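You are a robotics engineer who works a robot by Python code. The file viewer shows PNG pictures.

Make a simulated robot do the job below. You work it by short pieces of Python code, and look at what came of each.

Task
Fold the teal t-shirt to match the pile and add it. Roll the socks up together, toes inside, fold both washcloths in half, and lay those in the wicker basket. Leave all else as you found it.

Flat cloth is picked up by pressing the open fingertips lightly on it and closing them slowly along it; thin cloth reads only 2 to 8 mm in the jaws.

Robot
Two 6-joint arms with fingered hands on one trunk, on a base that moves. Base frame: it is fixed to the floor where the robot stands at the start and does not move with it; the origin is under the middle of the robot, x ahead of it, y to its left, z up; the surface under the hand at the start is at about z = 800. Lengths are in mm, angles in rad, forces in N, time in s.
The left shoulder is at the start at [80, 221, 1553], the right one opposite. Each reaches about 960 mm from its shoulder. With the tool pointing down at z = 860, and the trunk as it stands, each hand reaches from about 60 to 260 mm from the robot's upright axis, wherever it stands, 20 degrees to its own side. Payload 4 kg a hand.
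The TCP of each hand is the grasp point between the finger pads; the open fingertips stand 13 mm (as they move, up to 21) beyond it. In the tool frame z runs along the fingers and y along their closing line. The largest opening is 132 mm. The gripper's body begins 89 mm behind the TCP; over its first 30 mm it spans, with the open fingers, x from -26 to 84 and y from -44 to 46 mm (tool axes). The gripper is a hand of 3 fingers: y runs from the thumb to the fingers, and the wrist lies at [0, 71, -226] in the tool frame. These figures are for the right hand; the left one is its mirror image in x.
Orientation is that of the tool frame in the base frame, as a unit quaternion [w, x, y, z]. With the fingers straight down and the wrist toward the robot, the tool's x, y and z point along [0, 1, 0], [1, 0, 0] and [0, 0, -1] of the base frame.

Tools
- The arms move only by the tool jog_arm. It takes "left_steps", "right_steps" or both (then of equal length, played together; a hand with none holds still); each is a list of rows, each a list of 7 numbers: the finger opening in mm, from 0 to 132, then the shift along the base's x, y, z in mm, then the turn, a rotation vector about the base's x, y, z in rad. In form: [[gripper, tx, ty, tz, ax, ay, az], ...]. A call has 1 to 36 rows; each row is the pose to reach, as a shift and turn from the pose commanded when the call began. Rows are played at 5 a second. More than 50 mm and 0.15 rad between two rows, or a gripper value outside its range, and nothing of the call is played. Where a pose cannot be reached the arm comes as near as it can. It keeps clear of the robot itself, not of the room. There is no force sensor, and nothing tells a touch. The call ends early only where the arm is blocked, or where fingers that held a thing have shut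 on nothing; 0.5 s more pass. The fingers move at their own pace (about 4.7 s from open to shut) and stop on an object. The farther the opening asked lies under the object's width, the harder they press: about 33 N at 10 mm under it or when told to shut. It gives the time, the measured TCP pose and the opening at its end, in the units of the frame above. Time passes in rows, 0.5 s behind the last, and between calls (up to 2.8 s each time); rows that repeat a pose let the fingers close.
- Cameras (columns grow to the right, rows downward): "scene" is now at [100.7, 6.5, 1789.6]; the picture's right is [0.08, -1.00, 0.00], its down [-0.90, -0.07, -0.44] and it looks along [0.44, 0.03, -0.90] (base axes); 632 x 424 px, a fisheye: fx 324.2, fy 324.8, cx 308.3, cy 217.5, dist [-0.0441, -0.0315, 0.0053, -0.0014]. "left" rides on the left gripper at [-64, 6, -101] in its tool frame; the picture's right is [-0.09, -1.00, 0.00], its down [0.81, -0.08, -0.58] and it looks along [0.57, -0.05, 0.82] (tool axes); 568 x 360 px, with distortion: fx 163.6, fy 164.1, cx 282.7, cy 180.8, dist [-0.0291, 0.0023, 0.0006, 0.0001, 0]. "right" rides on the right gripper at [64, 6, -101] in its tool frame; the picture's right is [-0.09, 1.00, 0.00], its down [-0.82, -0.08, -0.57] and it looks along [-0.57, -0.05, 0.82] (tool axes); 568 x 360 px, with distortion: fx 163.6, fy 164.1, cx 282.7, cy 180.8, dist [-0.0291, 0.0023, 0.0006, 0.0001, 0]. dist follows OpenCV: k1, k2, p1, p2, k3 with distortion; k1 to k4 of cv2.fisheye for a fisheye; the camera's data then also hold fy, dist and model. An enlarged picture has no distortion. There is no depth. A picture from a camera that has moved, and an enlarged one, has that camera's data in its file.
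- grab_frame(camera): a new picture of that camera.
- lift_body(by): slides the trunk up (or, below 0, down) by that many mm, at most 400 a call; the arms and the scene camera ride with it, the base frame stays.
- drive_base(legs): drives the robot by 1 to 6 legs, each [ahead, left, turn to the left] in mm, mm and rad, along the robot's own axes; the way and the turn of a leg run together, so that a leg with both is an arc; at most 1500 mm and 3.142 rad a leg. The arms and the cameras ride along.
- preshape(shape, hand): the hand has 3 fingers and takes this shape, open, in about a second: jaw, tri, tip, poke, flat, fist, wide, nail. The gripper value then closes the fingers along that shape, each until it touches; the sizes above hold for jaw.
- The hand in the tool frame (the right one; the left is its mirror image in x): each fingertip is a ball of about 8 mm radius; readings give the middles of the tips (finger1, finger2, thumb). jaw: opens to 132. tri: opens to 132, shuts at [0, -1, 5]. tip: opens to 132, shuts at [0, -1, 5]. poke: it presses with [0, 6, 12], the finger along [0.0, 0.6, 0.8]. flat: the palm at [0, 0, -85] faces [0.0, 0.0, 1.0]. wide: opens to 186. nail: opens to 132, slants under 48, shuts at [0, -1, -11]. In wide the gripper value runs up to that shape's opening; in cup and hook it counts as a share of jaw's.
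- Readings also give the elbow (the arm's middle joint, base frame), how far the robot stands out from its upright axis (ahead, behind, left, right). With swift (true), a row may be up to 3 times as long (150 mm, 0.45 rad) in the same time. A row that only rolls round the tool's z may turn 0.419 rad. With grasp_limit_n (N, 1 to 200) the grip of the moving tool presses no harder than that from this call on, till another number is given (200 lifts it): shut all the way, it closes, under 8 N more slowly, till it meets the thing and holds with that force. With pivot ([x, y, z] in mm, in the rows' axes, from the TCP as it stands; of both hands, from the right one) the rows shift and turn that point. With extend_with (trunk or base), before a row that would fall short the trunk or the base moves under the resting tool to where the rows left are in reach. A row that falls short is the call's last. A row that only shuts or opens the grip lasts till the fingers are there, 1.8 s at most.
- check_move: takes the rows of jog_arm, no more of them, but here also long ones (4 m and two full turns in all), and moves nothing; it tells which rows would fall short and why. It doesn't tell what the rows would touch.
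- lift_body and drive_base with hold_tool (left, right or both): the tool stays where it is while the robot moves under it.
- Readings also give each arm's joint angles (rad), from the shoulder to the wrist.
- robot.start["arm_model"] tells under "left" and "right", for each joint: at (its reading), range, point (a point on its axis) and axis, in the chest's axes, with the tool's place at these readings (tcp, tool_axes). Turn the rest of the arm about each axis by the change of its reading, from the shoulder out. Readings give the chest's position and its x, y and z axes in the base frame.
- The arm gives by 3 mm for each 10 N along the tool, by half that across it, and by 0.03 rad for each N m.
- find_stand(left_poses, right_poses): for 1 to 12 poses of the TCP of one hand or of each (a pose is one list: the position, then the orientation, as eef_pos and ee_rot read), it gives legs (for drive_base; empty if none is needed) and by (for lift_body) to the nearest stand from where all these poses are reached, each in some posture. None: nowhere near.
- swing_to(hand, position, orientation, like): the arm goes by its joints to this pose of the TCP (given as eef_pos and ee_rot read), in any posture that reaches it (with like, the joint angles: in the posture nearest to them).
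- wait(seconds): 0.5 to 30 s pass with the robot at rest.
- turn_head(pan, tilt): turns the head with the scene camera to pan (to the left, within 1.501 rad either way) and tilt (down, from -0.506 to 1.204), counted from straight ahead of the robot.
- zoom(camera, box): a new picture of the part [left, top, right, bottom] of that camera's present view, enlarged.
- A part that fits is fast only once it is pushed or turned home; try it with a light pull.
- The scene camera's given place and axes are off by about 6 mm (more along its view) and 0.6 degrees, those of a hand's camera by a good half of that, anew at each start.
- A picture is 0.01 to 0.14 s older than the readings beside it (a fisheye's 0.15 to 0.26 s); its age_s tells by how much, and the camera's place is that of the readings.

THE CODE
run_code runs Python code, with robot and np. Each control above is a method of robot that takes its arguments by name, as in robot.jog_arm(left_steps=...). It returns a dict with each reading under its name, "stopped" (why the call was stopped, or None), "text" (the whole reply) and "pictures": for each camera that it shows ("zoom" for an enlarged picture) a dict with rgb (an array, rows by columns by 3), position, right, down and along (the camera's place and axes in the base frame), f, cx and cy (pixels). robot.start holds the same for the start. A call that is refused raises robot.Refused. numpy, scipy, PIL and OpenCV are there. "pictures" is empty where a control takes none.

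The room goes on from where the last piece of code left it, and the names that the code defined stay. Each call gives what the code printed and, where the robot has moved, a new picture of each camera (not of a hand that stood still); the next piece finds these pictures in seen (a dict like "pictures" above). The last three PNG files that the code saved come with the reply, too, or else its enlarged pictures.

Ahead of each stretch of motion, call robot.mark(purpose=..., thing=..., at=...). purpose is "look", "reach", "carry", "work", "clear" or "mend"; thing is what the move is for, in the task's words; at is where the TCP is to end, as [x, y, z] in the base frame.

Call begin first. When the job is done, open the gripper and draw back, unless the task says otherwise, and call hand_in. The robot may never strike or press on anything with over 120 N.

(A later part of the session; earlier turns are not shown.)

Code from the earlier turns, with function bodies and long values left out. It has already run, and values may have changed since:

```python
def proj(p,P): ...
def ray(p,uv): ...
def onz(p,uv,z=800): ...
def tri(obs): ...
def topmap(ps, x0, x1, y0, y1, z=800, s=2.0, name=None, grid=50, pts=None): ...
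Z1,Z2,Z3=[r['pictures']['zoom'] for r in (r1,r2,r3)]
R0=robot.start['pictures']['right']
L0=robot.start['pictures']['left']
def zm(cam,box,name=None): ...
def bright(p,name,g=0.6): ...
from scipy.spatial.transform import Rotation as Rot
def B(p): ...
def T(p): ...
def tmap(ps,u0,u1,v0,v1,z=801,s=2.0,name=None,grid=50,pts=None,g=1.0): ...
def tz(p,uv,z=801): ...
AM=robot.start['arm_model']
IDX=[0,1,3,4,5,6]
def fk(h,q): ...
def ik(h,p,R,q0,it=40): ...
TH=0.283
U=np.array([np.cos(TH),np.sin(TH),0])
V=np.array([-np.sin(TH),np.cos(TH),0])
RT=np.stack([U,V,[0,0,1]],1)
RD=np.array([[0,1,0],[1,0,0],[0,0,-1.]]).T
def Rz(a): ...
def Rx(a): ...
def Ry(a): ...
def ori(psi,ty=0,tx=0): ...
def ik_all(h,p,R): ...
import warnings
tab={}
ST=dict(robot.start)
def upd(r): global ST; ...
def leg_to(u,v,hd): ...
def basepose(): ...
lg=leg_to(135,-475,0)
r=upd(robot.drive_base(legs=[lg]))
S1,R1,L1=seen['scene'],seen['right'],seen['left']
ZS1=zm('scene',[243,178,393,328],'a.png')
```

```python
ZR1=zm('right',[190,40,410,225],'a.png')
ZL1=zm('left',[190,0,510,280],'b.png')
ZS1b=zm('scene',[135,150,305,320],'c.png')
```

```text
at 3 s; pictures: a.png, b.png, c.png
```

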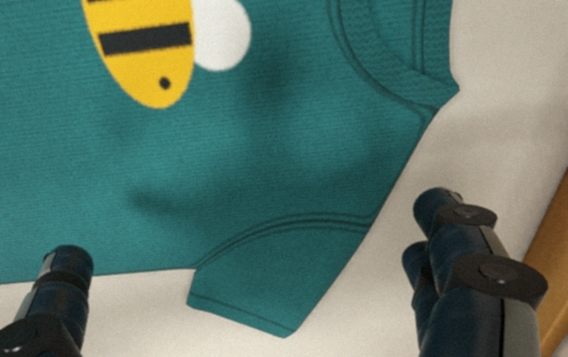

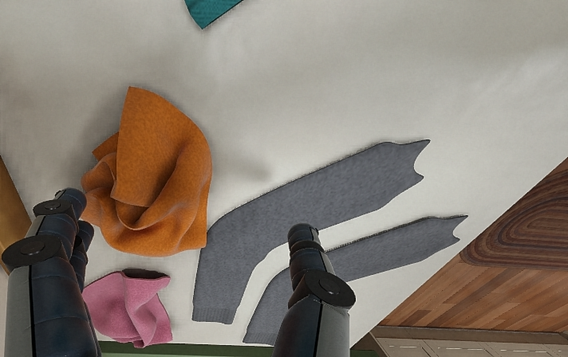

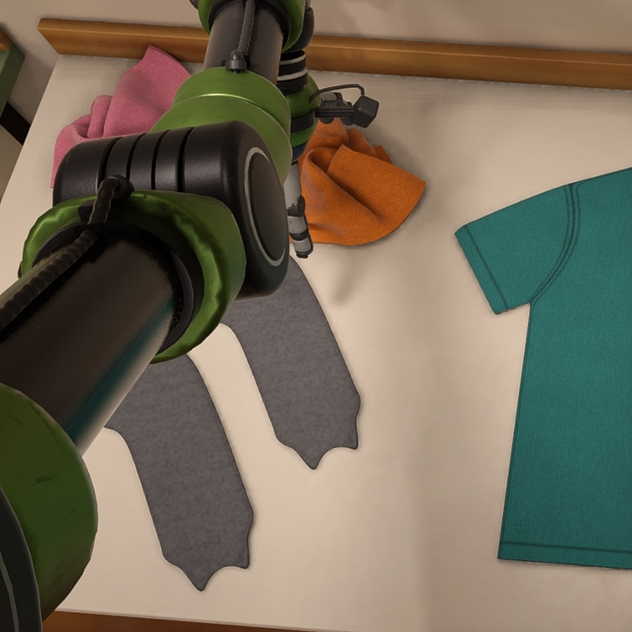

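```python
from scipy.optimize import least_squares
CAL={'scene':np.zeros(6),'right':np.zeros(6),'left':np.zeros(6)}
def corr(p,c):
    p=dict(p);M=np.stack([p['right'],p['down'],p['along']],1)
    p['position']=p['position']+M@c[:3];M=M@Rot.from_rotvec(c[3:]).as_matrix()
    p['right'],p['down'],p['along']=M.T;return p
s_,r_,l_='scene','right','left'
OBS=dict(
hemL=[(s_,Z2,(211.5,537.5)),(r_,R0,(220,188)),(s_,ZS1,(91,554))],
hemR=[(s_,Z2,(517,477)),(r_,R0,(287,276)),(s_,ZS1,(537,588)),(r_,R1,(106,189))],
slvL=[(s_,Z2,(49.5,280)),(r_,R0,(457,17)),(s_,ZS1,(37,146)),(l_,ZL1,(202,30))],
slvL2=[(r_,R0,(370,107)),(s_,ZS1,(88,247))],
slvR=[(s_,Z2,(471,205)),(r_,ZR1,(288,338))],
slvR2=[(s_,Z2,(457,277)),(r_,ZR1,(187,304))],
pitR=[(s_,Z2,(424,272)),(r_,ZR1,(194,268)),(s_,ZS1,(533,261))],
colR=[(s_,Z2,(277,160)),(r_,ZR1,(460,89)),(s_,ZS1,(403,56)),(r_,R0,(490,204))],
colL=[(s_,ZS1,(283,48)),(r_,R0,(510,154))],
eye=[(s_,Z2,(310,283)),(s_,ZS1,(370,236.5)),(r_,ZR1,(165,83))],
sA1=[(s_,Z1,(525,387)),(r_,R0,(212,57)),(l_,ZL1,(430,140)),(s_,ZS1b,(357,447))],
sA2=[(s_,Z1,(493,415)),(l_,ZL1,(423,178)),(s_,ZS1b,(313,469))],
sB1=[(s_,Z1,(472,516)),(r_,R0,(74,26)),(l_,ZL1,(467,216)),(s_,ZS1b,(248,567))],
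sB2=[(s_,Z1,(438,548)),(l_,ZL1,(460,240)),(s_,ZS1b,(201,590))],
scA1=[(s_,Z1,(168,263)),(l_,L0,(259,137)),(l_,ZL1,(192,320))],
scA2=[(s_,Z1,(174,329)),(l_,L0,(318,126)),(l_,ZL1,(231,324))],
scB1=[(s_,Z1,(99,377)),(l_,L0,(347,172)),(l_,ZL1,(243,342))],
scB2=[(s_,Z1,(103,450)),(l_,L0,(402,165))])
names=list(OBS);issock=lambda n:n[:2] in('sA','sB','sc')
second=[id(x) for x in(ZS1,ZS1b,ZR1,ZL1,R1)]
def res(x,show=False):
    cal={s_:x[:6],r_:x[6:12],l_:x[12:18]};z0,z1=x[18:20];od=x[20:23];out=[]
    for i,n in enumerate(names):
        P=np.r_[x[23+2*i:25+2*i],z1 if issock(n) else z0]
        for c,p,uv in OBS[n]:
            Q=P.copy()
            if id(p) in second:
                o=np.array([254,-407,0.]);Q=Rot.from_euler('z',od[2]).apply(Q-o)+o+[od[0],od[1],0]
            e=(proj(corr(p,cal[c]),Q)[0]-uv)/1.0;out+=list(e)
            if show and np.abs(e).max()>1.5:print(n,c,e.round(1))
    out+=list(x[:3]/5)+list(x[3:6]/0.008)+list(x[6:9]/2.5)+list(x[9:12]/0.005)+list(x[12:15]/2.5)+list(x[15:18]/0.005)+list(od/[3,3,0.004])
    return np.array(out)
x0=np.r_[np.zeros(18),801,803,0,0,0,np.concatenate([onz(OBS[n][0][1],OBS[n][0][2])[0][:2] for n in names])]
sol=least_squares(res,x0,x_scale='jac',loss='soft_l1');x=sol.x;res(x,True)
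cov=np.linalg.inv(sol.jac.T@sol.jac);print(x[:23].round(4),np.sqrt(np.diag(cov))[18:23].round(3))
PT={n:T(np.r_[x[23+2*i:25+2*i],x[18]]) for i,n in enumerate(names)}
for n in PT:print(n,PT[n].round(0))
CAL={s_:x[:6],r_:x[6:12],l_:x[12:18]}
```

```text
hemL scene [1.8 0.2]
hemR right [1.9 1. ]
sA1 scene [-0.1  1.5]
sB1 right [-1.7 -0.7]
scA2 left [ 1.2 -2.2]
scB2 left [-2.6 -1. ]
[-5.450100e+00  3.354700e+00 -2.187100e+00 -2.900000e-03 -6.000000e-04
 -3.200000e-03  5.140000e-01 -4.480000e-01 -1.380900e+00  3.900000e-03
  0.000000e+00  1.000000e-03 -1.051000e-01 -3.342000e+00 -3.275000e-01
  5.000000e-03  6.000000e-04 -2.100000e-03  7.983615e+02  7.961691e+02
  2.061000e-01  3.040000e-01  1.500000e-03] [2.766e+00 2.725e+00 1.534e+00 1.568e+00 1.000e-03]
hemL [ 373. -303.  798.]
hemR [ 374. -636.  798.]
slvL [ 711. -207.  798.]
slvL2 [ 621. -265.  798.]
slvR [ 714. -730.  798.]
slvR2 [ 621. -674.  798.]
pitR [ 636. -637.  798.]
colR [ 825. -522.  798.]
colL [ 825. -414.  798.]
eye [ 646. -501.  798.]
sA1 [ 467. -148.  798.]
sA2 [ 444. -109.  798.]
sB1 [347. -68. 798.]
sB2 [323. -30. 798.]
scA1 [687. 201. 798.]
scA2 [606. 201. 798.]
scB1 [566. 281. 798.]
scB2 [485. 281. 798.]
at 3 s; pictures: none, as the robot has not moved
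```

```python
from scipy.spatial.transform import Slerp
HS=('left','right');ZT=798.
def q2R(q): return Rot.from_quat([q[1],q[2],q[3],q[0]]).as_matrix()
def R2q(R): x=Rot.from_matrix(R).as_quat();return [float(x[3]),float(x[0]),float(x[1]),float(x[2])]
def meas(h): return T(ST[h+'_eef_pos']),RT.T@q2R(ST[h+'_ee_rot'])
CMD={};GR={'left':132.,'right':132.};TIPS=[]
def sync(hs=HS):
    for h in hs: CMD[h]=meas(h)
sync()
def chest(base=None,dz=0):
    # chest pose in table frame (now, or for a planned base pose)
    c=T(ST['chest position']);A=RT.T@np.array(ST['chest axes']).T
    if base is not None:
        b=basepose();Rr=Rot.from_euler('z',base[2]-b[2]).as_matrix()
        c=Rr@(c-[b[0],b[1],0])+[base[0],base[1],0];A=Rr@A
    return c+[0,0,dz],A
def ikT(h,p,R,ch=None,k=0):
    c,A=ch or chest();s=ik_all(h,A.T@(np.array(p,float)-c),A.T@R)
    return s[k] if s else None
def fkT(h,q,ch=None):
    c,A=ch or chest();p,R,pts,axs=fk(h,q)
    u,_,vt=np.linalg.svd(A@R)
    return A@p+c,u@vt,pts@A.T+c
def caps(h,q,ch=None):
    p,R,pts=fkT(h,q,ch);sx=1 if h=='right' else -1
    t=lambda a:p+R@np.array(a,float)
    return [(pts[1],pts[2],62),(pts[2],pts[3],62),(pts[3],pts[4],42),(pts[4],pts[4],58),(pts[4],t([0,0,-150]),45),(t([0,0,-150]),t([0,0,-115]),46),(t([30*sx,6,-108]),t([68*sx,6,-108]),18),(t([0,0,-90]),t([0,0,-15]),30)]
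def segd(a,b,c,d):
    s=np.linspace(0,1,12)[:,None];P=a+(b-a)*s;e=d-c;t=np.clip((P-c)@e/max(e@e,1e-9),0,1)[:,None]
    return np.linalg.norm(P-(c+e*t),axis=1).min()
def clear(ql,qr,ch=None):
    return min(segd(a,b,c,d)-r1-r2 for a,b,r1 in caps('left',ql,ch) for c,d,r2 in caps('right',qr,ch))
def tipz(g): return 13-8*((g-66)/66)**2
def ease(n):
    t=np.arange(1,n+1)/n;return 0.5*t+0.5*(1-np.cos(np.pi*t))/2
def seg(a,b,n,e=False):
    (p0,R0_,g0),(p1,R1_,g1)=a,b;rv=Rot.from_matrix(R1_@R0_.T).as_rotvec()
    ts=ease(n) if e else np.arange(1,n+1)/n
    return [(np.array(p0)+(np.array(p1,float)-p0)*t,Rot.from_rotvec(rv*t).as_matrix()@R0_,g0+(g1-g0)*t) for t in ts]
def cur(h): return (CMD[h][0].copy(),CMD[h][1].copy(),GR[h])
def jseg(h,a,b,n,ch=None,e=True,k=0):
    q0=ikT(h,a[0],a[1],ch,k)[0];q1=ikT(h,b[0],b[1],ch,k)[0];out=[]
    for t in (ease(n) if e else np.arange(1,n+1)/n):
        p,R,_=fkT(h,q0+(q1-q0)*t,ch);out.append((p,R,a[2]+(b[2]-a[2])*t))
    out[-1]=(np.array(b[0],float),b[1],b[2]);return out
def rows(h,path):
    p0,R0_=CMD[h]
    return [[float(np.clip(g,0,186))]+B(p-p0).tolist()+(RT@Rot.from_matrix(R@R0_.T).as_rotvec()).tolist() for p,R,g in path]
def audit(paths,ch=None,starts=None,verbose=False):
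    n=max(len(v) for v in paths.values());Q={}
    for h in HS:
        path=paths.get(h)
        if path is None: Q[h]=[np.array(ST[h+'_joint angles'])]*n;continue
        pr=(starts or {}).get(h) or cur(h);ds=da=dq=0;mg=9;bad=[];Q[h]=[];ql=None;j6=9
        for i,x in enumerate(path):
            ds=max(ds,np.linalg.norm(np.array(x[0])-pr[0]));da=max(da,Rot.from_matrix(x[1]@pr[1].T).magnitude());pr=x
            s=ikT(h,x[0],x[1],ch)
            if s is None: bad.append(i);Q[h].append(None);continue
            Q[h].append(s[0]);mg=min(mg,s[1].min());j6=min(j6,abs(s[0][5]))
            if s[1].min()<0:bad.append((i,int(s[1].argmin())))
            if ql is not None:dq=max(dq,np.abs(s[0]-ql).max())
            ql=s[0]
            if verbose:print(h,i,np.round(x[0]),s[0].round(2))
        Q[h]+=[Q[h][-1]]*(n-len(path))
        print(h,'n',len(path),'step %.0f mm %.3f rad, dq %.2f, margin %.2f, |j6|min %.2f'%(ds,da,dq,mg,j6),'bad',bad)
    cl=[clear(a,b,ch) for a,b in zip(Q['left'],Q['right']) if a is not None and b is not None]
    if cl:print('arm clearance %.0f at %d'%(min(cl),int(np.argmin(cl))))
def pad(paths):
    n=max(len(v) for v in paths.values());return {h:list(v)+[v[-1]]*(n-len(v)) for h,v in paths.items()}
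def chk(paths):
    paths=pad(paths);print(robot.check_move(**{h+'_steps':rows(h,v) for h,v in paths.items()})['text'])
def rep():
    for h in HS:
        p,R=meas(h);print(h,'pos',p.round(1),'err',(p-CMD[h][0]).round(1),'rot err',Rot.from_matrix(R@CMD[h][1].T).as_rotvec().round(3),'gap',ST[h+'_finger_gap'],ST[h+'_fingertips'])
    print('t',ST['time'],'chest z',ST['chest position'][2],'base',basepose().round(3))
def go(paths,quiet=False,**kw):
    paths=pad(paths);n=len(next(iter(paths.values())));r=None
    for i in range(0,n,36):
        part={h:v[i:i+36] for h,v in paths.items()}
        r=upd(robot.jog_arm(**{h+'_steps':rows(h,v) for h,v in part.items()},**kw))
        for h,v in part.items():
            CMD[h]=(np.array(v[-1][0],float),v[-1][1]);GR[h]=float(v[-1][2]);TIPS.append((h,ST[h+'_shape'],ST[h+'_finger_gap'],ST[h+'_fingertips']))
        if r['stopped']:
            print('STOPPED',r['stopped'],r['text']);sync(list(part));break
    extra=[l for l in r['text'].split('\n') if l.split(':')[0] not in robot.start]
    if extra:print(extra)
    if not quiet:rep()
    return r
def mark(pur,thing,p): robot.mark(purpose=pur,thing=thing,at=B(p).tolist())
def C(p,cam): return corr(p,CAL[cam])
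def zc(cam,box,name=None): return C(zm(cam,box,name),cam)
def sc(cam): return C(robot.grab_frame(camera=cam)['pictures'][cam],cam)
for uv in[(283,48),(272,58),(230,70),(185,82),(110,112),(37,146),(345,67)]:
    q=tz(C(ZS1,'scene'),uv,ZT)[0];print(uv,q.round(0),round(q[0]-373.5),round(q[1]+469))
VC=-469
tgt={'left':(np.array([762,VC+120,ZT+21+130]),ori(-160),42),'right':(np.array([762,VC-120,ZT+21+130]),ori(160),42)}
P={h:jseg(h,cur(h),tgt[h],26) for h in HS}
audit(P,verbose=False)
print([np.round(x[0]).tolist() for x in P['left'][::3]]);print([np.round(x[0]).tolist() for x in P['right'][::3]])
chk(P)
```

```text
(283, 48) [ 826. -413.  798.] 452 56
(272, 58) [ 814. -404.  798.] 441 65
(230, 70) [ 799. -367.  798.] 426 102
(185, 82) [ 784. -328.  798.] 410 141
(110, 112) [ 748. -266.  798.] 375 203
(37, 146) [ 710. -207.  798.] 336 262
(345, 67) [ 810. -470.  798.] 437 -1
left n 26 step 16 mm 0.144 rad, dq 0.11, margin 0.12, |j6|min 1.02 bad []
right n 26 step 9 mm 0.150 rad, dq 0.13, margin 0.03, |j6|min 1.01 bad []
arm clearance 76 at 25
[[713.0, -102.0, 915.0], [734.0, -131.0, 910.0], [754.0, -171.0, 909.0], [767.0, -217.0, 911.0], [770.0, -262.0, 915.0], [766.0, -297.0, 921.0], [762.0, -321.0, 928.0], [761.0, -336.0, 937.0], [763.0, -346.0, 946.0]]
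[[697.0, -555.0, 915.0], [717.0, -541.0, 912.0], [736.0, -524.0, 913.0], [748.0, -510.0, 919.0], [750.0, -505.0, 925.0], [748.0, -513.0, 929.0], [748.0, -535.0, 932.0], [753.0, -560.0, 938.0], [761.0, -583.0, 947.0]]
every row is in reach
left fingertips at the last pose, as now bent (base frame): [[760.0, -157.0, 946.0], [774.0, -177.0, 946.0], [888.0, -79.0, 946.0]]
right fingertips at the last pose, as now bent (base frame): [[820.0, -361.0, 945.0], [821.0, -337.0, 945.0], [969.0, -358.0, 946.0]]
at 3 s; pictures: scene
```

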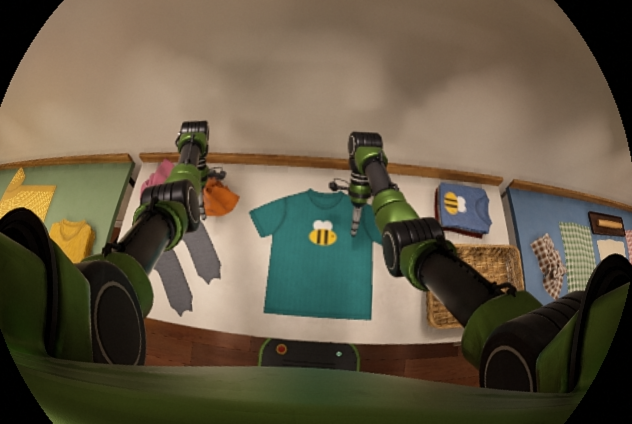

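```python
tgt={'left':(np.array([758,VC+115,ZT+21+125]),ori(-160),42),'right':(np.array([758,VC-115,ZT+21+125]),ori(160),42)}
P={h:jseg(h,cur(h),tgt[h],28) for h in HS}
audit(P)
mark('reach','teal t-shirt',[758,VC-115,ZT+21])
go(P)
r=upd(robot.lift_body(by=-105));sync();rep()
```

```text
left n 28 step 15 mm 0.134 rad, dq 0.10, margin 0.12, |j6|min 1.01 bad []
right n 28 step 8 mm 0.139 rad, dq 0.12, margin 0.03, |j6|min 1.01 bad []
arm clearance 66 at 27
["left joints allow a turn about the tool's z of: [0.349, -1.92]", "right joints allow a turn about the tool's z of: [1.92, -0.349]"]
left pos [ 755.4 -353.8  945.3] err [-2.6  0.2  1.3] rot err [-0.001 -0.001 -0.002] gap 42.8 [[-11.3, 28.4, 4.5], [12.4, 29.5, 5.6], [-0.6, -29.9, 3.7]]
right pos [ 755.5 -583.8  944.9] err [-2.5  0.2  0.9] rot err [-0.     0.004  0.001] gap 43.6 [[12.1, 28.7, 5.2], [-12.3, 28.6, 5.5], [0.1, -29.9, 4.7]]
t 10.4 chest z 1552.6 base [ 1.30262e+02 -4.61325e+02 -5.00000e-03]
left pos [ 755.2 -354.   841.1] err [0. 0. 0.] rot err [0. 0. 0.] gap 42.8 [[-11.3, 28.4, 4.5], [12.4, 29.5, 5.6], [-0.6, -29.9, 3.7]]
right pos [ 755.2 -584.4  841. ] err [0. 0. 0.] rot err [0. 0. 0.] gap 43.6 [[12.1, 28.7, 5.2], [-12.3, 28.6, 5.5], [0.1, -29.9, 4.7]]
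t 12.3 chest z 1447.4 base [ 1.30262e+02 -4.61325e+02 -5.00000e-03]
at 12 s; pictures: scene, right, left
```

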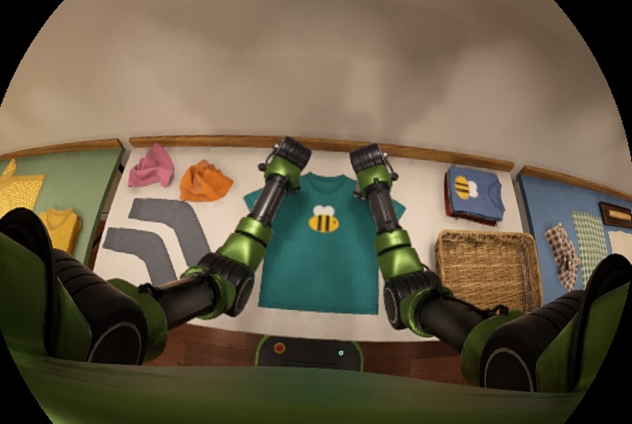

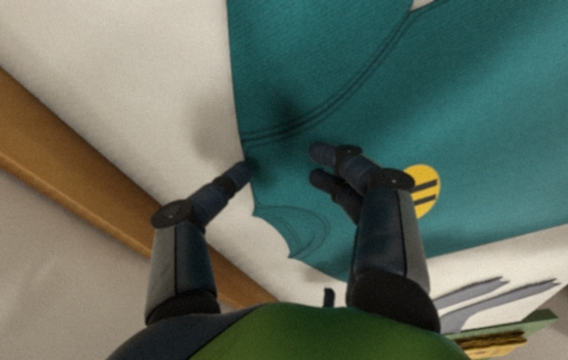

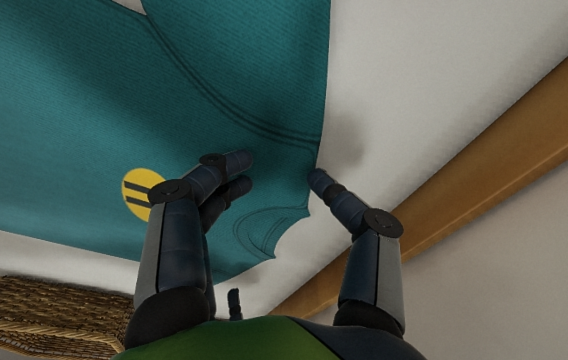

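```python
S2=C(seen['scene'],'scene');R2=C(seen['right'],'right');L2=C(seen['left'],'left')
ZR2=zc('right',[200,110,400,280],'a.png');ZL2=zc('left',[170,110,370,280],'b.png')
ZS2=zc('scene',[105,130,255,280],'c.png')
```

```text
at 12 s; pictures: a.png, b.png, c.png
```

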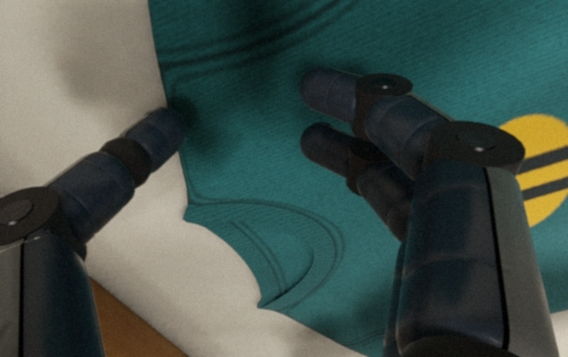

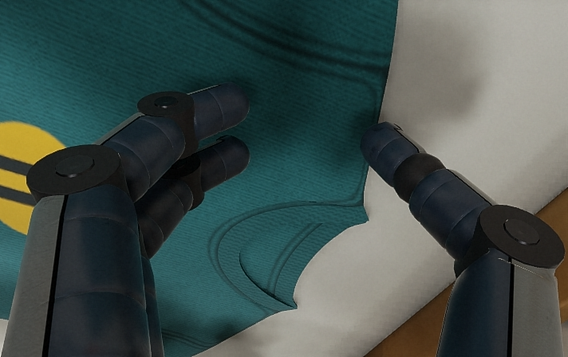

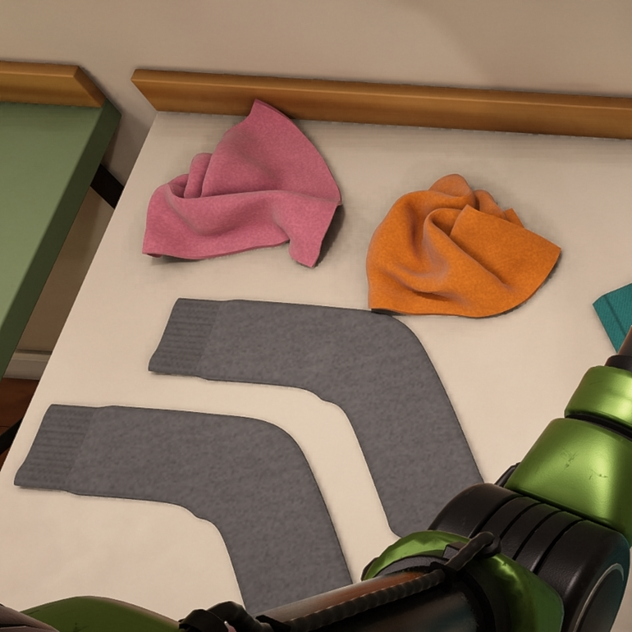

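```python
for n,o in dict(colR=[(ZR2,(183,219)),(ZL2,(297,309)),(C(ZR1,'right'),(460,89))],colL=[(ZR2,(257,306)),(ZL2,(369,221))]).items():
    X,e=tri(o);print(n,T(X).round(1),np.round(e,1))
def tips(h,pose=None,g=None):
    p,R=pose or meas(h)
    t=np.array(ST[h+'_fingertips']) if g is None else np.array([[12,g/2+7.5,5.2],[-12,g/2+7.5,5.2],[0,-g/2-8.5,4]])
    return t@R.T+p
for h,Z in(('right',ZR2),('left',ZL2)):
    print(h,proj(Z,B(tips(h))).round(0).tolist())
pts=np.r_[tips('left'),tips('right')]
tmap([R2],650,860,-680,-480,z=800,s=3,name='a.png',grid=20,pts=pts)
tmap([L2],650,860,-460,-260,z=800,s=3,name='b.png',grid=20,pts=pts)
```

```text
colR [ 824.9 -522.2  798.7] [1.6 1.9 1.9]
colL [ 824.5 -416.5  797.7] [0.7 0.7]
right [[325.0, 94.0], [322.0, 151.0], [166.0, 138.0]]
left [[232.0, 105.0], [232.0, 157.0], [391.0, 145.0]]
at 12 s; pictures: a.png, b.png
```

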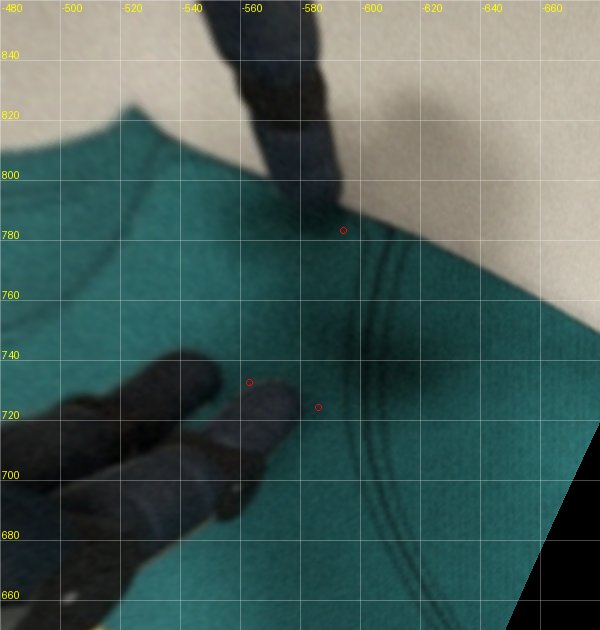

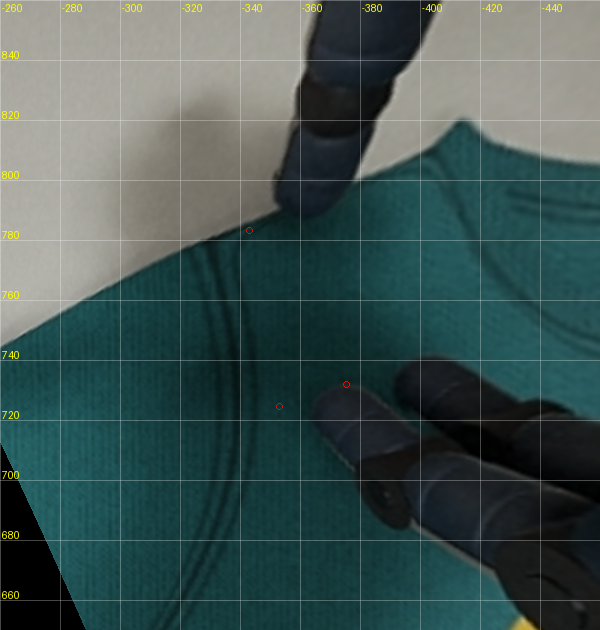

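```python
P={}
for h in HS:
    a=cur(h);b=(np.r_[a[0][:2]-[1,0],810.],a[1],42);P[h]=seg(a,b,5,True)
go(P)
```

```text
["left joints allow a turn about the tool's z of: [0.349, -1.571]", "right joints allow a turn about the tool's z of: [1.571, -0.349]"]
left pos [ 754.5 -355.   815. ] err [ 0.3 -1.   5. ] rot err [-0.003 -0.     0.   ] gap 43.6 [[-11.3, 28.4, 4.5], [12.4, 29.5, 5.6], [-0.6, -29.9, 3.7]]
right pos [ 755.3 -583.4  815. ] err [1.1 1.  5. ] rot err [ 0.001 -0.002 -0.   ] gap 43.6 [[12.1, 28.7, 5.2], [-12.3, 28.6, 5.5], [0.1, -29.9, 4.7]]
t 13.9 chest z 1447.8 base [ 1.30166e+02 -4.61297e+02 -5.00000e-03]
at 14 s; pictures: scene, right, left
```

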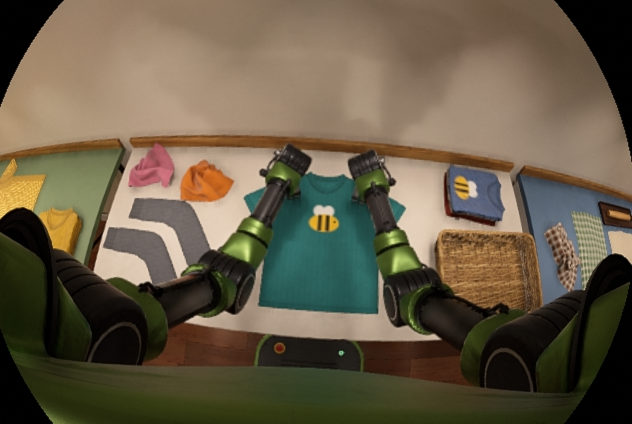

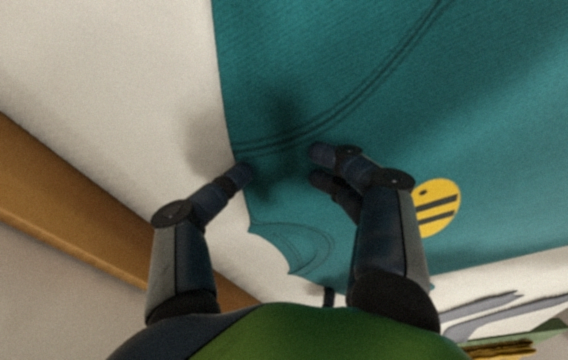

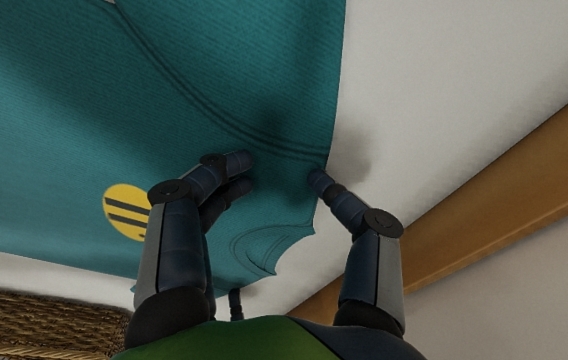

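```python
r=robot.grab_frame(camera='left');print(r['text'])
ZR3=zc('right',[210,125,370,225],'a.png');ZL3=zc('left',[200,125,360,225],'b.png')
bright(ZR3,'a.png',0.55);bright(ZL3,'b.png',0.55)
```

```text
taken
at 14 s; pictures: a.png, b.png
```

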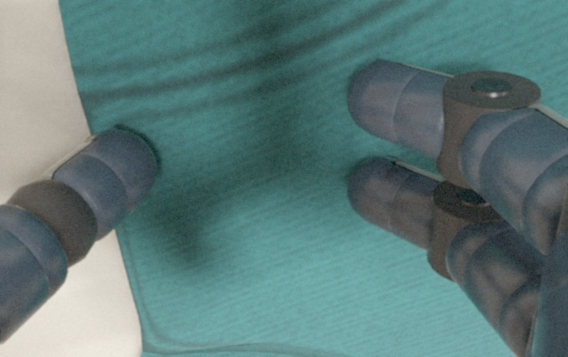

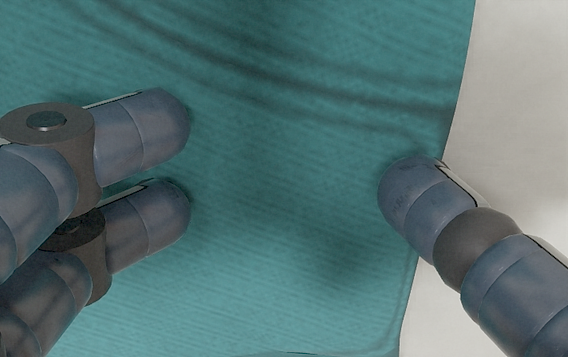

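```python
ZT=800.
def closing(h,z=None,shift=(0,0,0),step=4.,hold=2,g1=0):
    p,R,g=cur(h);gs=list(np.arange(g-step,g1+step*0.9,-step))+[g1];out=[]
    for x in gs:
        q=p+np.array(shift,float)*(g-x)/(g-g1)
        if z is not None:q[2]=z+shift[2]*(g-x)/(g-g1)
        out.append((q,R,x))
    return out+[out[-1]]*hold
mark('reach','teal t-shirt',[755,VC-115,813])
go({h:closing(h,812.5) for h in HS})
```

```text
["left joints allow a turn about the tool's z of: [0.349, -1.571]", "right joints allow a turn about the tool's z of: [1.571, -0.349]"]
left pos [ 754.1 -354.6  813.1] err [-0.1 -0.6  0.6] rot err [ 0.    -0.003  0.   ] gap 9.7 [[-11.9, 7.3, 1.3], [12.1, 5.5, 2.9], [-0.4, -4.6, -0.7]]
right pos [ 754.7 -583.5  813.2] err [0.4 0.9 0.7] rot err [-0.    -0.    -0.003] gap 10.1 [[11.1, 7.5, 2.8], [-11.8, 8.4, 4.1], [-1.1, -6.5, 0.7]]
t 18.0 chest z 1447.5 base [ 1.30262e+02 -4.61325e+02 -5.00000e-03]
at 18 s; pictures: scene, right, left
```

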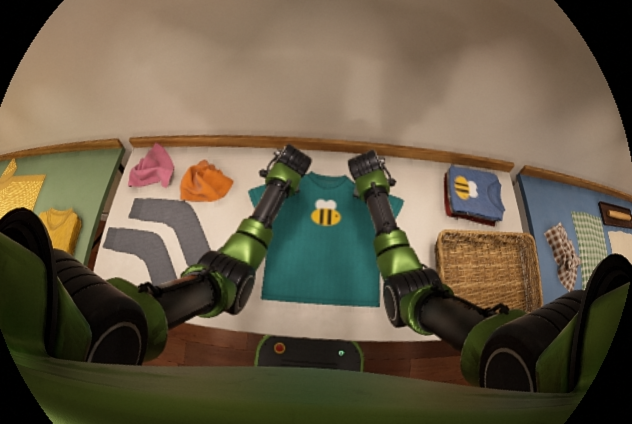

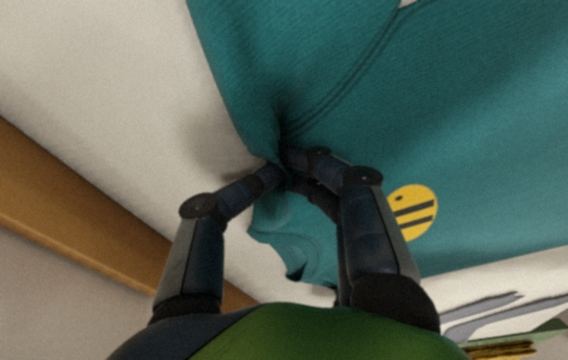

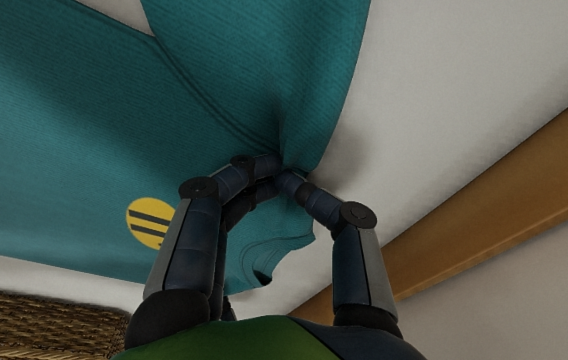

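```python
a=zc('right',[200,110,380,290]);bright(a,'a.png',0.55)
b=zc('left',[190,110,370,290]);bright(b,'b.png',0.55)
c=zc('scene',[240,150,410,320],'c.png')
```

```text
at 18 s; pictures: a.png, b.png, c.png
```

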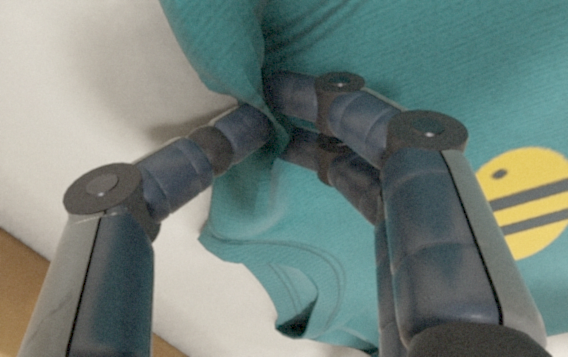

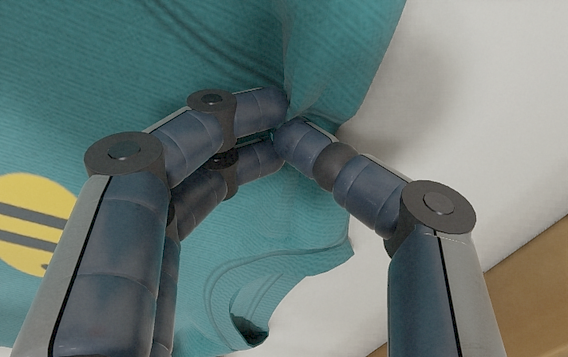

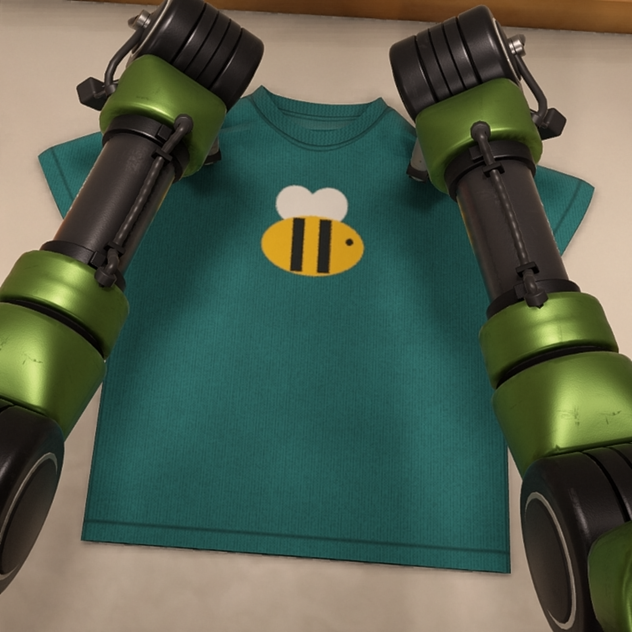

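```python
from scipy.interpolate import CubicSpline,PchipInterpolator
def curve(a,wps,n,e=True):
    # smooth path through waypoints (p,R,g), even pace, n rows
    W=[a]+list(wps);Pp=np.array([w[0] for w in W],float)
    Rs=Rot.from_matrix([w[1] for w in W]);an=np.r_[0,[(Rs[i+1]*Rs[i].inv()).magnitude() for i in range(len(W)-1)]]
    d=np.r_[0,np.linalg.norm(np.diff(Pp,axis=0),axis=1)];s=np.cumsum(np.maximum(np.maximum(d,an*250),np.r_[0,np.ones(len(W)-1)]));s/=s[-1]
    ts=np.clip(ease(n) if e else np.arange(1,n+1)/n,0,1)
    f=PchipInterpolator(s,Pp);sl=Slerp(s,Rs);g=np.interp(ts,s,[w[2] for w in W])
    return [(f(t),sl(t).as_matrix(),gg) for t,gg in zip(ts,g)]
P={}
for h,sg in(('left',1),('right',-1)):
    a=cur(h);v=VC+sg*118
    P[h]=curve(a,[((758,v,880),a[1],0),((790,v,1050),a[1],0),((858,v,1190),a[1],0)],20)
audit(P)
mark('work','teal t-shirt',[858,VC-118,1190])
go(P)
```

```text
left n 20 step 25 mm 0.000 rad, dq 0.05, margin 0.30, |j6|min 0.97 bad []
right n 20 step 25 mm 0.000 rad, dq 0.05, margin 0.27, |j6|min 0.96 bad []
arm clearance 69 at 0
["left joints allow a turn about the tool's z of: [0.349, -1.047]", "right joints allow a turn about the tool's z of: [1.047, -0.349]"]
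left pos [ 859.  -351.5 1189.3] err [ 1.  -0.5 -0.7] rot err [ 0. -0.  0.] gap 9.0 [[-11.3, 7.0, 3.1], [11.7, 6.4, 3.0], [0.2, -4.5, -0.3]]
right pos [ 859.5 -586.1 1189.5] err [ 1.5  0.9 -0.5] rot err [ 0.001  0.003 -0.003] gap 9.7 [[12.1, 6.9, 2.9], [-11.8, 8.4, 4.1], [-1.1, -6.5, 0.7]]
t 22.7 chest z 1447.4 base [ 1.30262e+02 -4.61325e+02 -5.00000e-03]
at 23 s; pictures: scene, right, left
```

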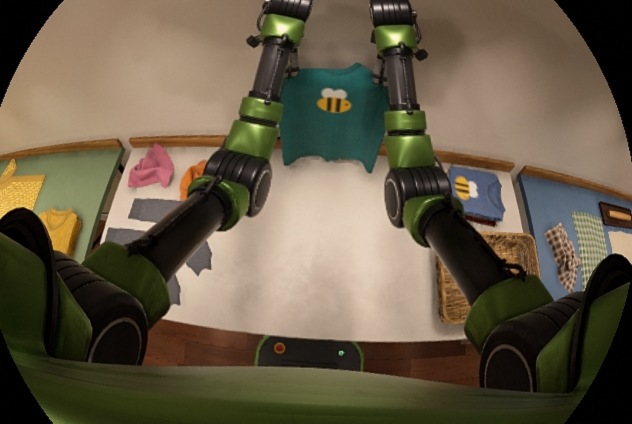

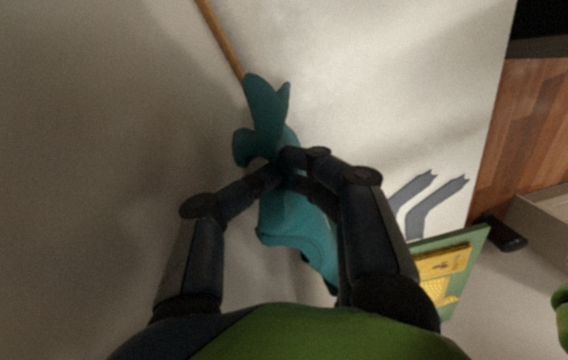

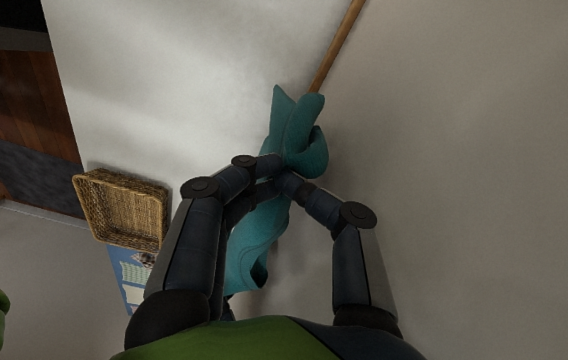

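```python
a=zc('scene',[260,45,410,195],'a.png')
b=zc('left',[200,70,370,310]);bright(b,'b.png',0.6)
c=zc('right',[200,60,370,300]);bright(c,'c.png',0.6)
ZSh=a
```

```text
at 26 s; pictures: a.png, b.png, c.png
```

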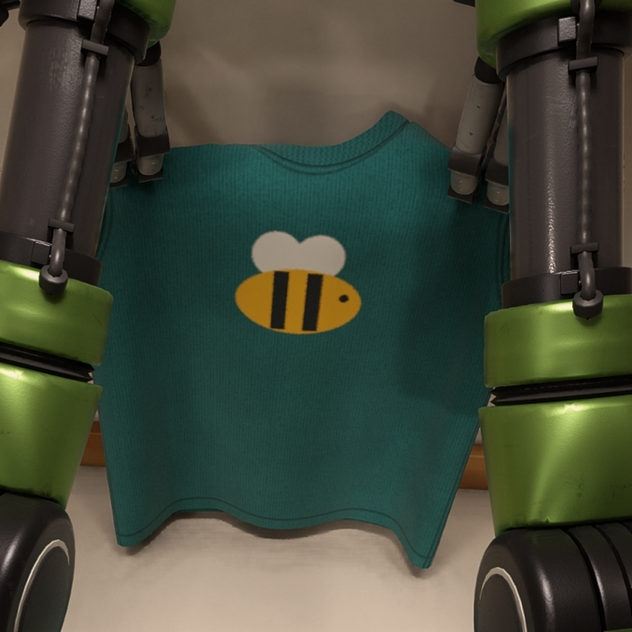

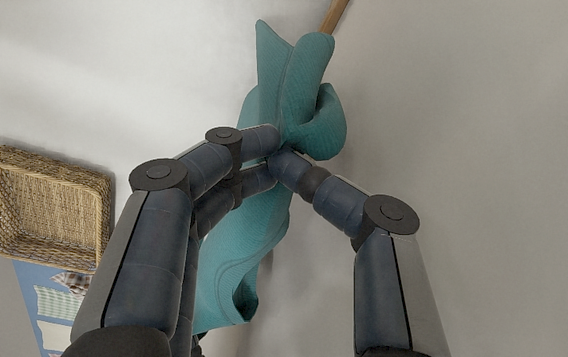

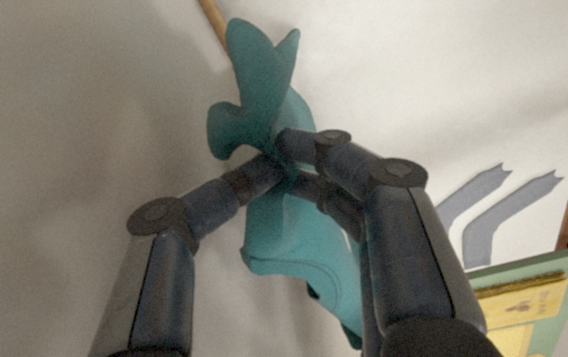

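```python
for n,o in dict(hl=[(ZSh,(123,547)),(b,(260,20))],hr=[(ZSh,(423,569)),(c,(297,29))]).items():
    X,e=tri(o);print(n,T(X).round(1),np.round(e,1))
def onu(p,uv,u):
    d=T(ray(p,uv));o=T(p['position']);return o+d*((u-o[0])/d[:,:1])
print(onu(ZSh,[(300,530),(200,510),(343,298),(390,110)],860).round(0))
```

```text
hl [ 810.6 -332.5  816.9] [0.2 0.2]
hr [ 812.7 -611.4  808.5] [3.6 3.6]
[[ 860. -495.  792.]
 [ 860. -399.  813.]
 [ 860. -503. 1081.]
 [ 860. -515. 1230.]]
at 26 s; pictures: none, as the robot has not moved
```

```python
P={}
for h,sg in(('left',1),('right',-1)):
    a=cur(h);v=VC+sg*118
    P[h]=curve(a,[((785,v,1160),a[1],0),((610,v,1000),a[1],0),((465,v,848),a[1],0),((432,v,822),a[1],0)],28)
audit(P);chk(P)
```

```text
left n 28 step 27 mm 0.000 rad, dq 0.07, margin 0.25, |j6|min 1.22 bad []
right n 28 step 27 mm 0.000 rad, dq 0.07, margin 0.26, |j6|min 1.18 bad []
arm clearance 72 at 0
every row is in reach
left fingertips at the last pose, as now bent (base frame): [[501.0, -211.0, 818.0], [516.0, -230.0, 820.0], [517.0, -214.0, 822.0]]
right fingertips at the last pose, as now bent (base frame): [[572.0, -454.0, 818.0], [572.0, -430.0, 818.0], [585.0, -443.0, 821.0]]
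at 26 s; pictures: scene
```

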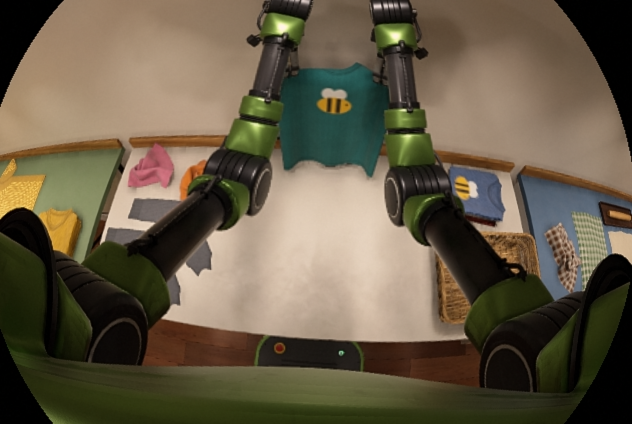

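```python
mark('work','teal t-shirt',[432,VC-118,822])
go({h:P[h][:14] for h in HS})
a=zc('scene',[230,130,430,330],'a.png')
```

```text
["left joints allow a turn about the tool's z of: [0.349, -0.698]", "right joints allow a turn about the tool's z of: [0.698, -0.349]"]
left pos [ 632.9 -351.  1022.9] err [ 0.2  0.  -0. ] rot err [-0.003 -0.003  0.   ] gap 9.0 [[-11.3, 7.0, 3.1], [11.7, 6.4, 3.0], [0.2, -4.5, -0.3]]
right pos [ 633.4 -586.3 1022.3] err [ 0.7  0.7 -0.6] rot err [-0.  0. -0.] gap 9.7 [[12.1, 6.9, 2.9], [-11.8, 8.4, 4.1], [-1.1, -6.5, 0.7]]
t 29.4 chest z 1447.5 base [ 1.30166e+02 -4.61297e+02 -5.00000e-03]
at 29 s; pictures: scene, right, left, a.png
```

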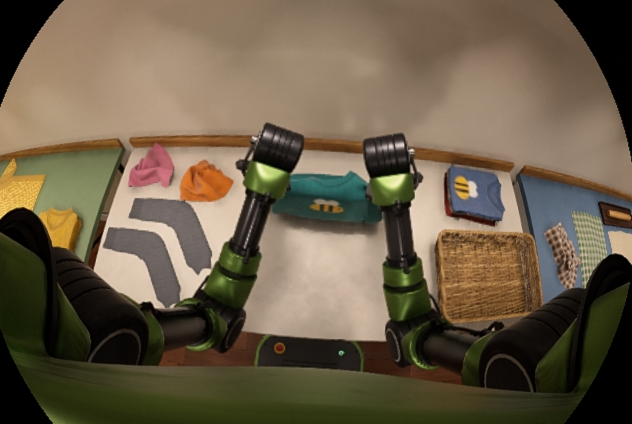

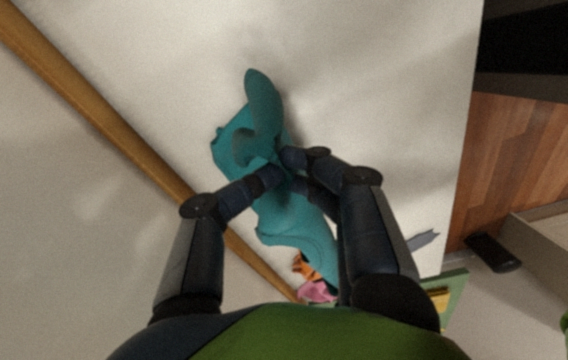

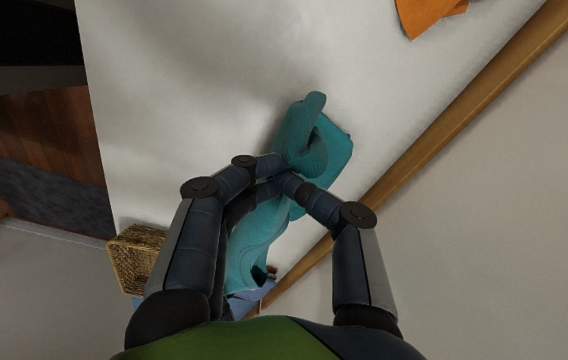

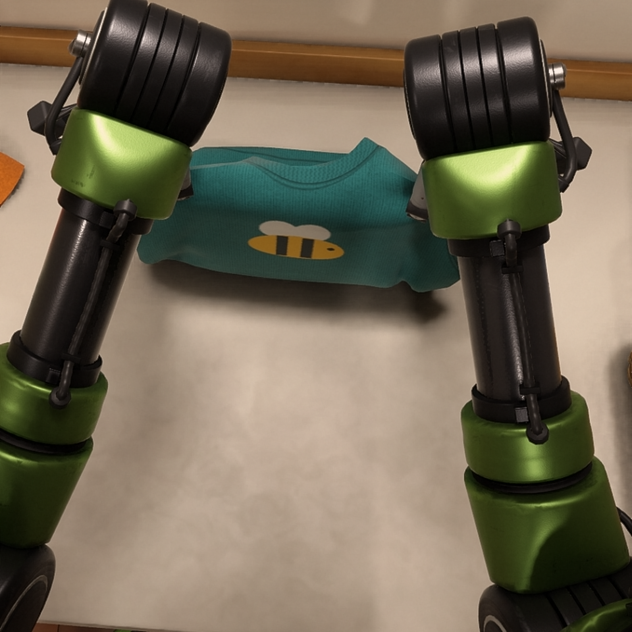

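```python
b=zc('left',[255,80,385,210]);bright(b,'b.png',0.6)
c=zc('right',[190,60,320,200]);bright(c,'c.png',0.6)
tmap([sc('left')],550,950,-600,-200,z=802,s=1.6,name='a.png',g=0.6)
```

```text
at 30 s; pictures: b.png, c.png, a.png
```

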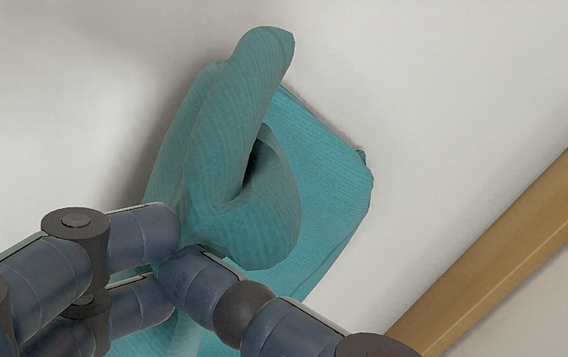

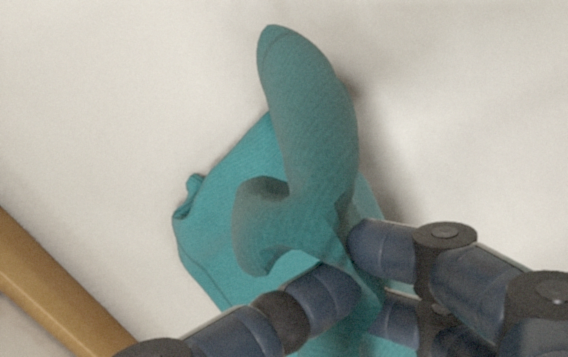

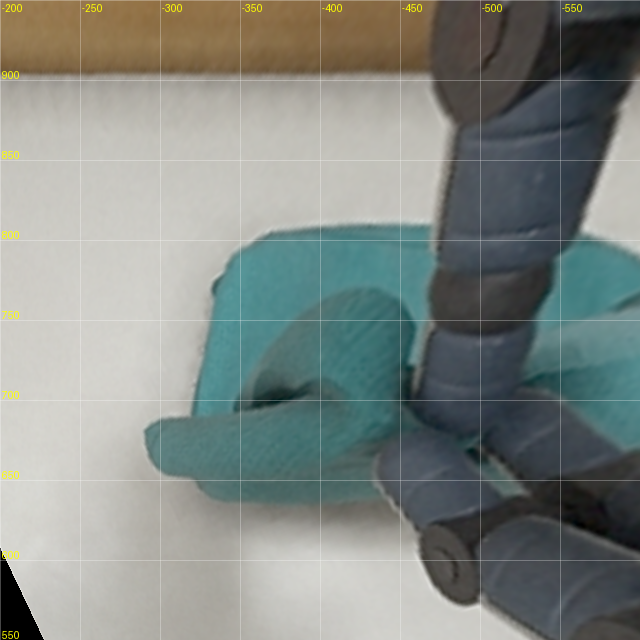

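```python
go({h:P[h][14:] for h in HS})
a=zc('scene',[215,150,435,370],'a.png')
```

```text
["left joints allow a turn about the tool's z of: [0.698, -1.222]", "right joints allow a turn about the tool's z of: [1.222, -0.698]"]
left pos [ 432.3 -351.5  821.2] err [ 0.3 -0.5 -0.8] rot err [ 0.    -0.003  0.   ] gap 9.0 [[-11.3, 7.0, 3.1], [11.7, 6.4, 3.0], [0.2, -5.3, -1.2]]
right pos [ 432.  -586.5  822. ] err [0.  0.5 0. ] rot err [-0.    -0.    -0.003] gap 9.7 [[12.1, 6.9, 2.9], [-11.8, 8.4, 4.1], [-1.1, -6.5, 0.7]]
t 34.6 chest z 1447.4 base [ 1.30262e+02 -4.61325e+02 -5.00000e-03]
at 35 s; pictures: scene, right, left, a.png
```

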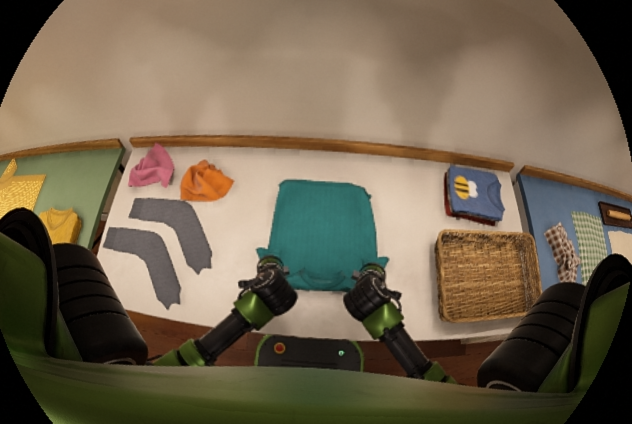

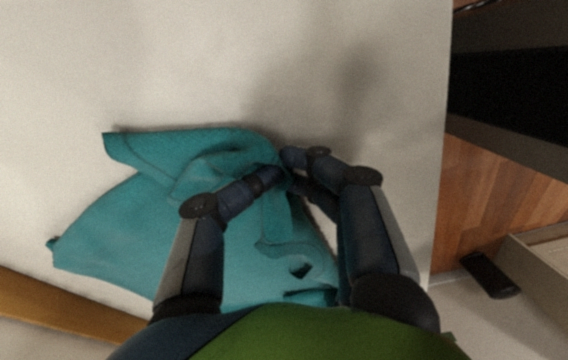

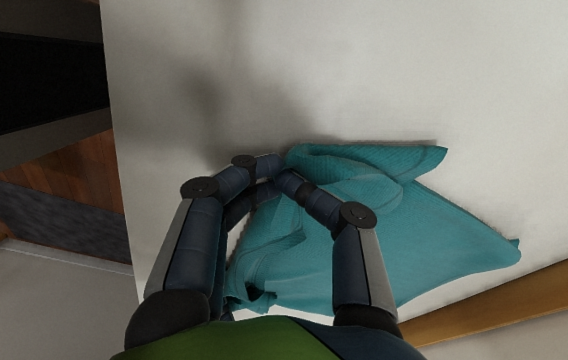

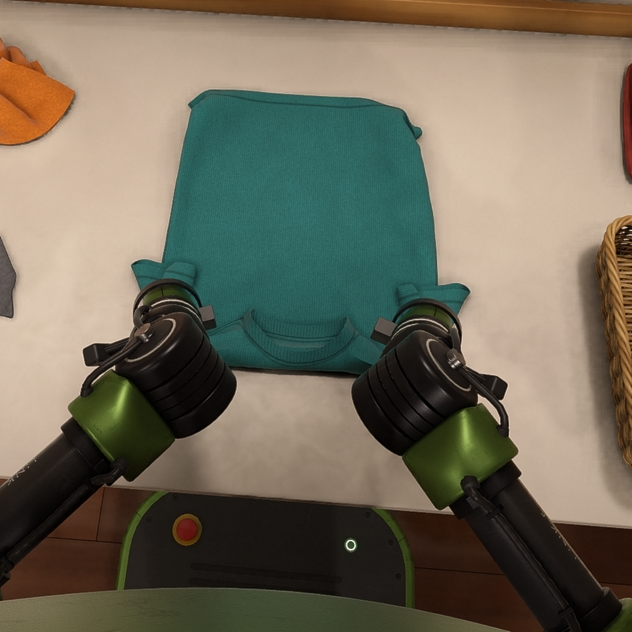

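```python
b=zc('left',[210,120,460,320]);bright(b,'b.png',0.7)
c=zc('right',[95,110,345,320]);bright(c,'c.png',0.7)
a=zc('scene',[245,200,400,320]);tmap([a],380,860,-720,-220,z=805,s=2,name='a.png',g=0.7,pts=np.r_[tips('left'),tips('right')])
```

```text
at 35 s; pictures: b.png, c.png, a.png
```

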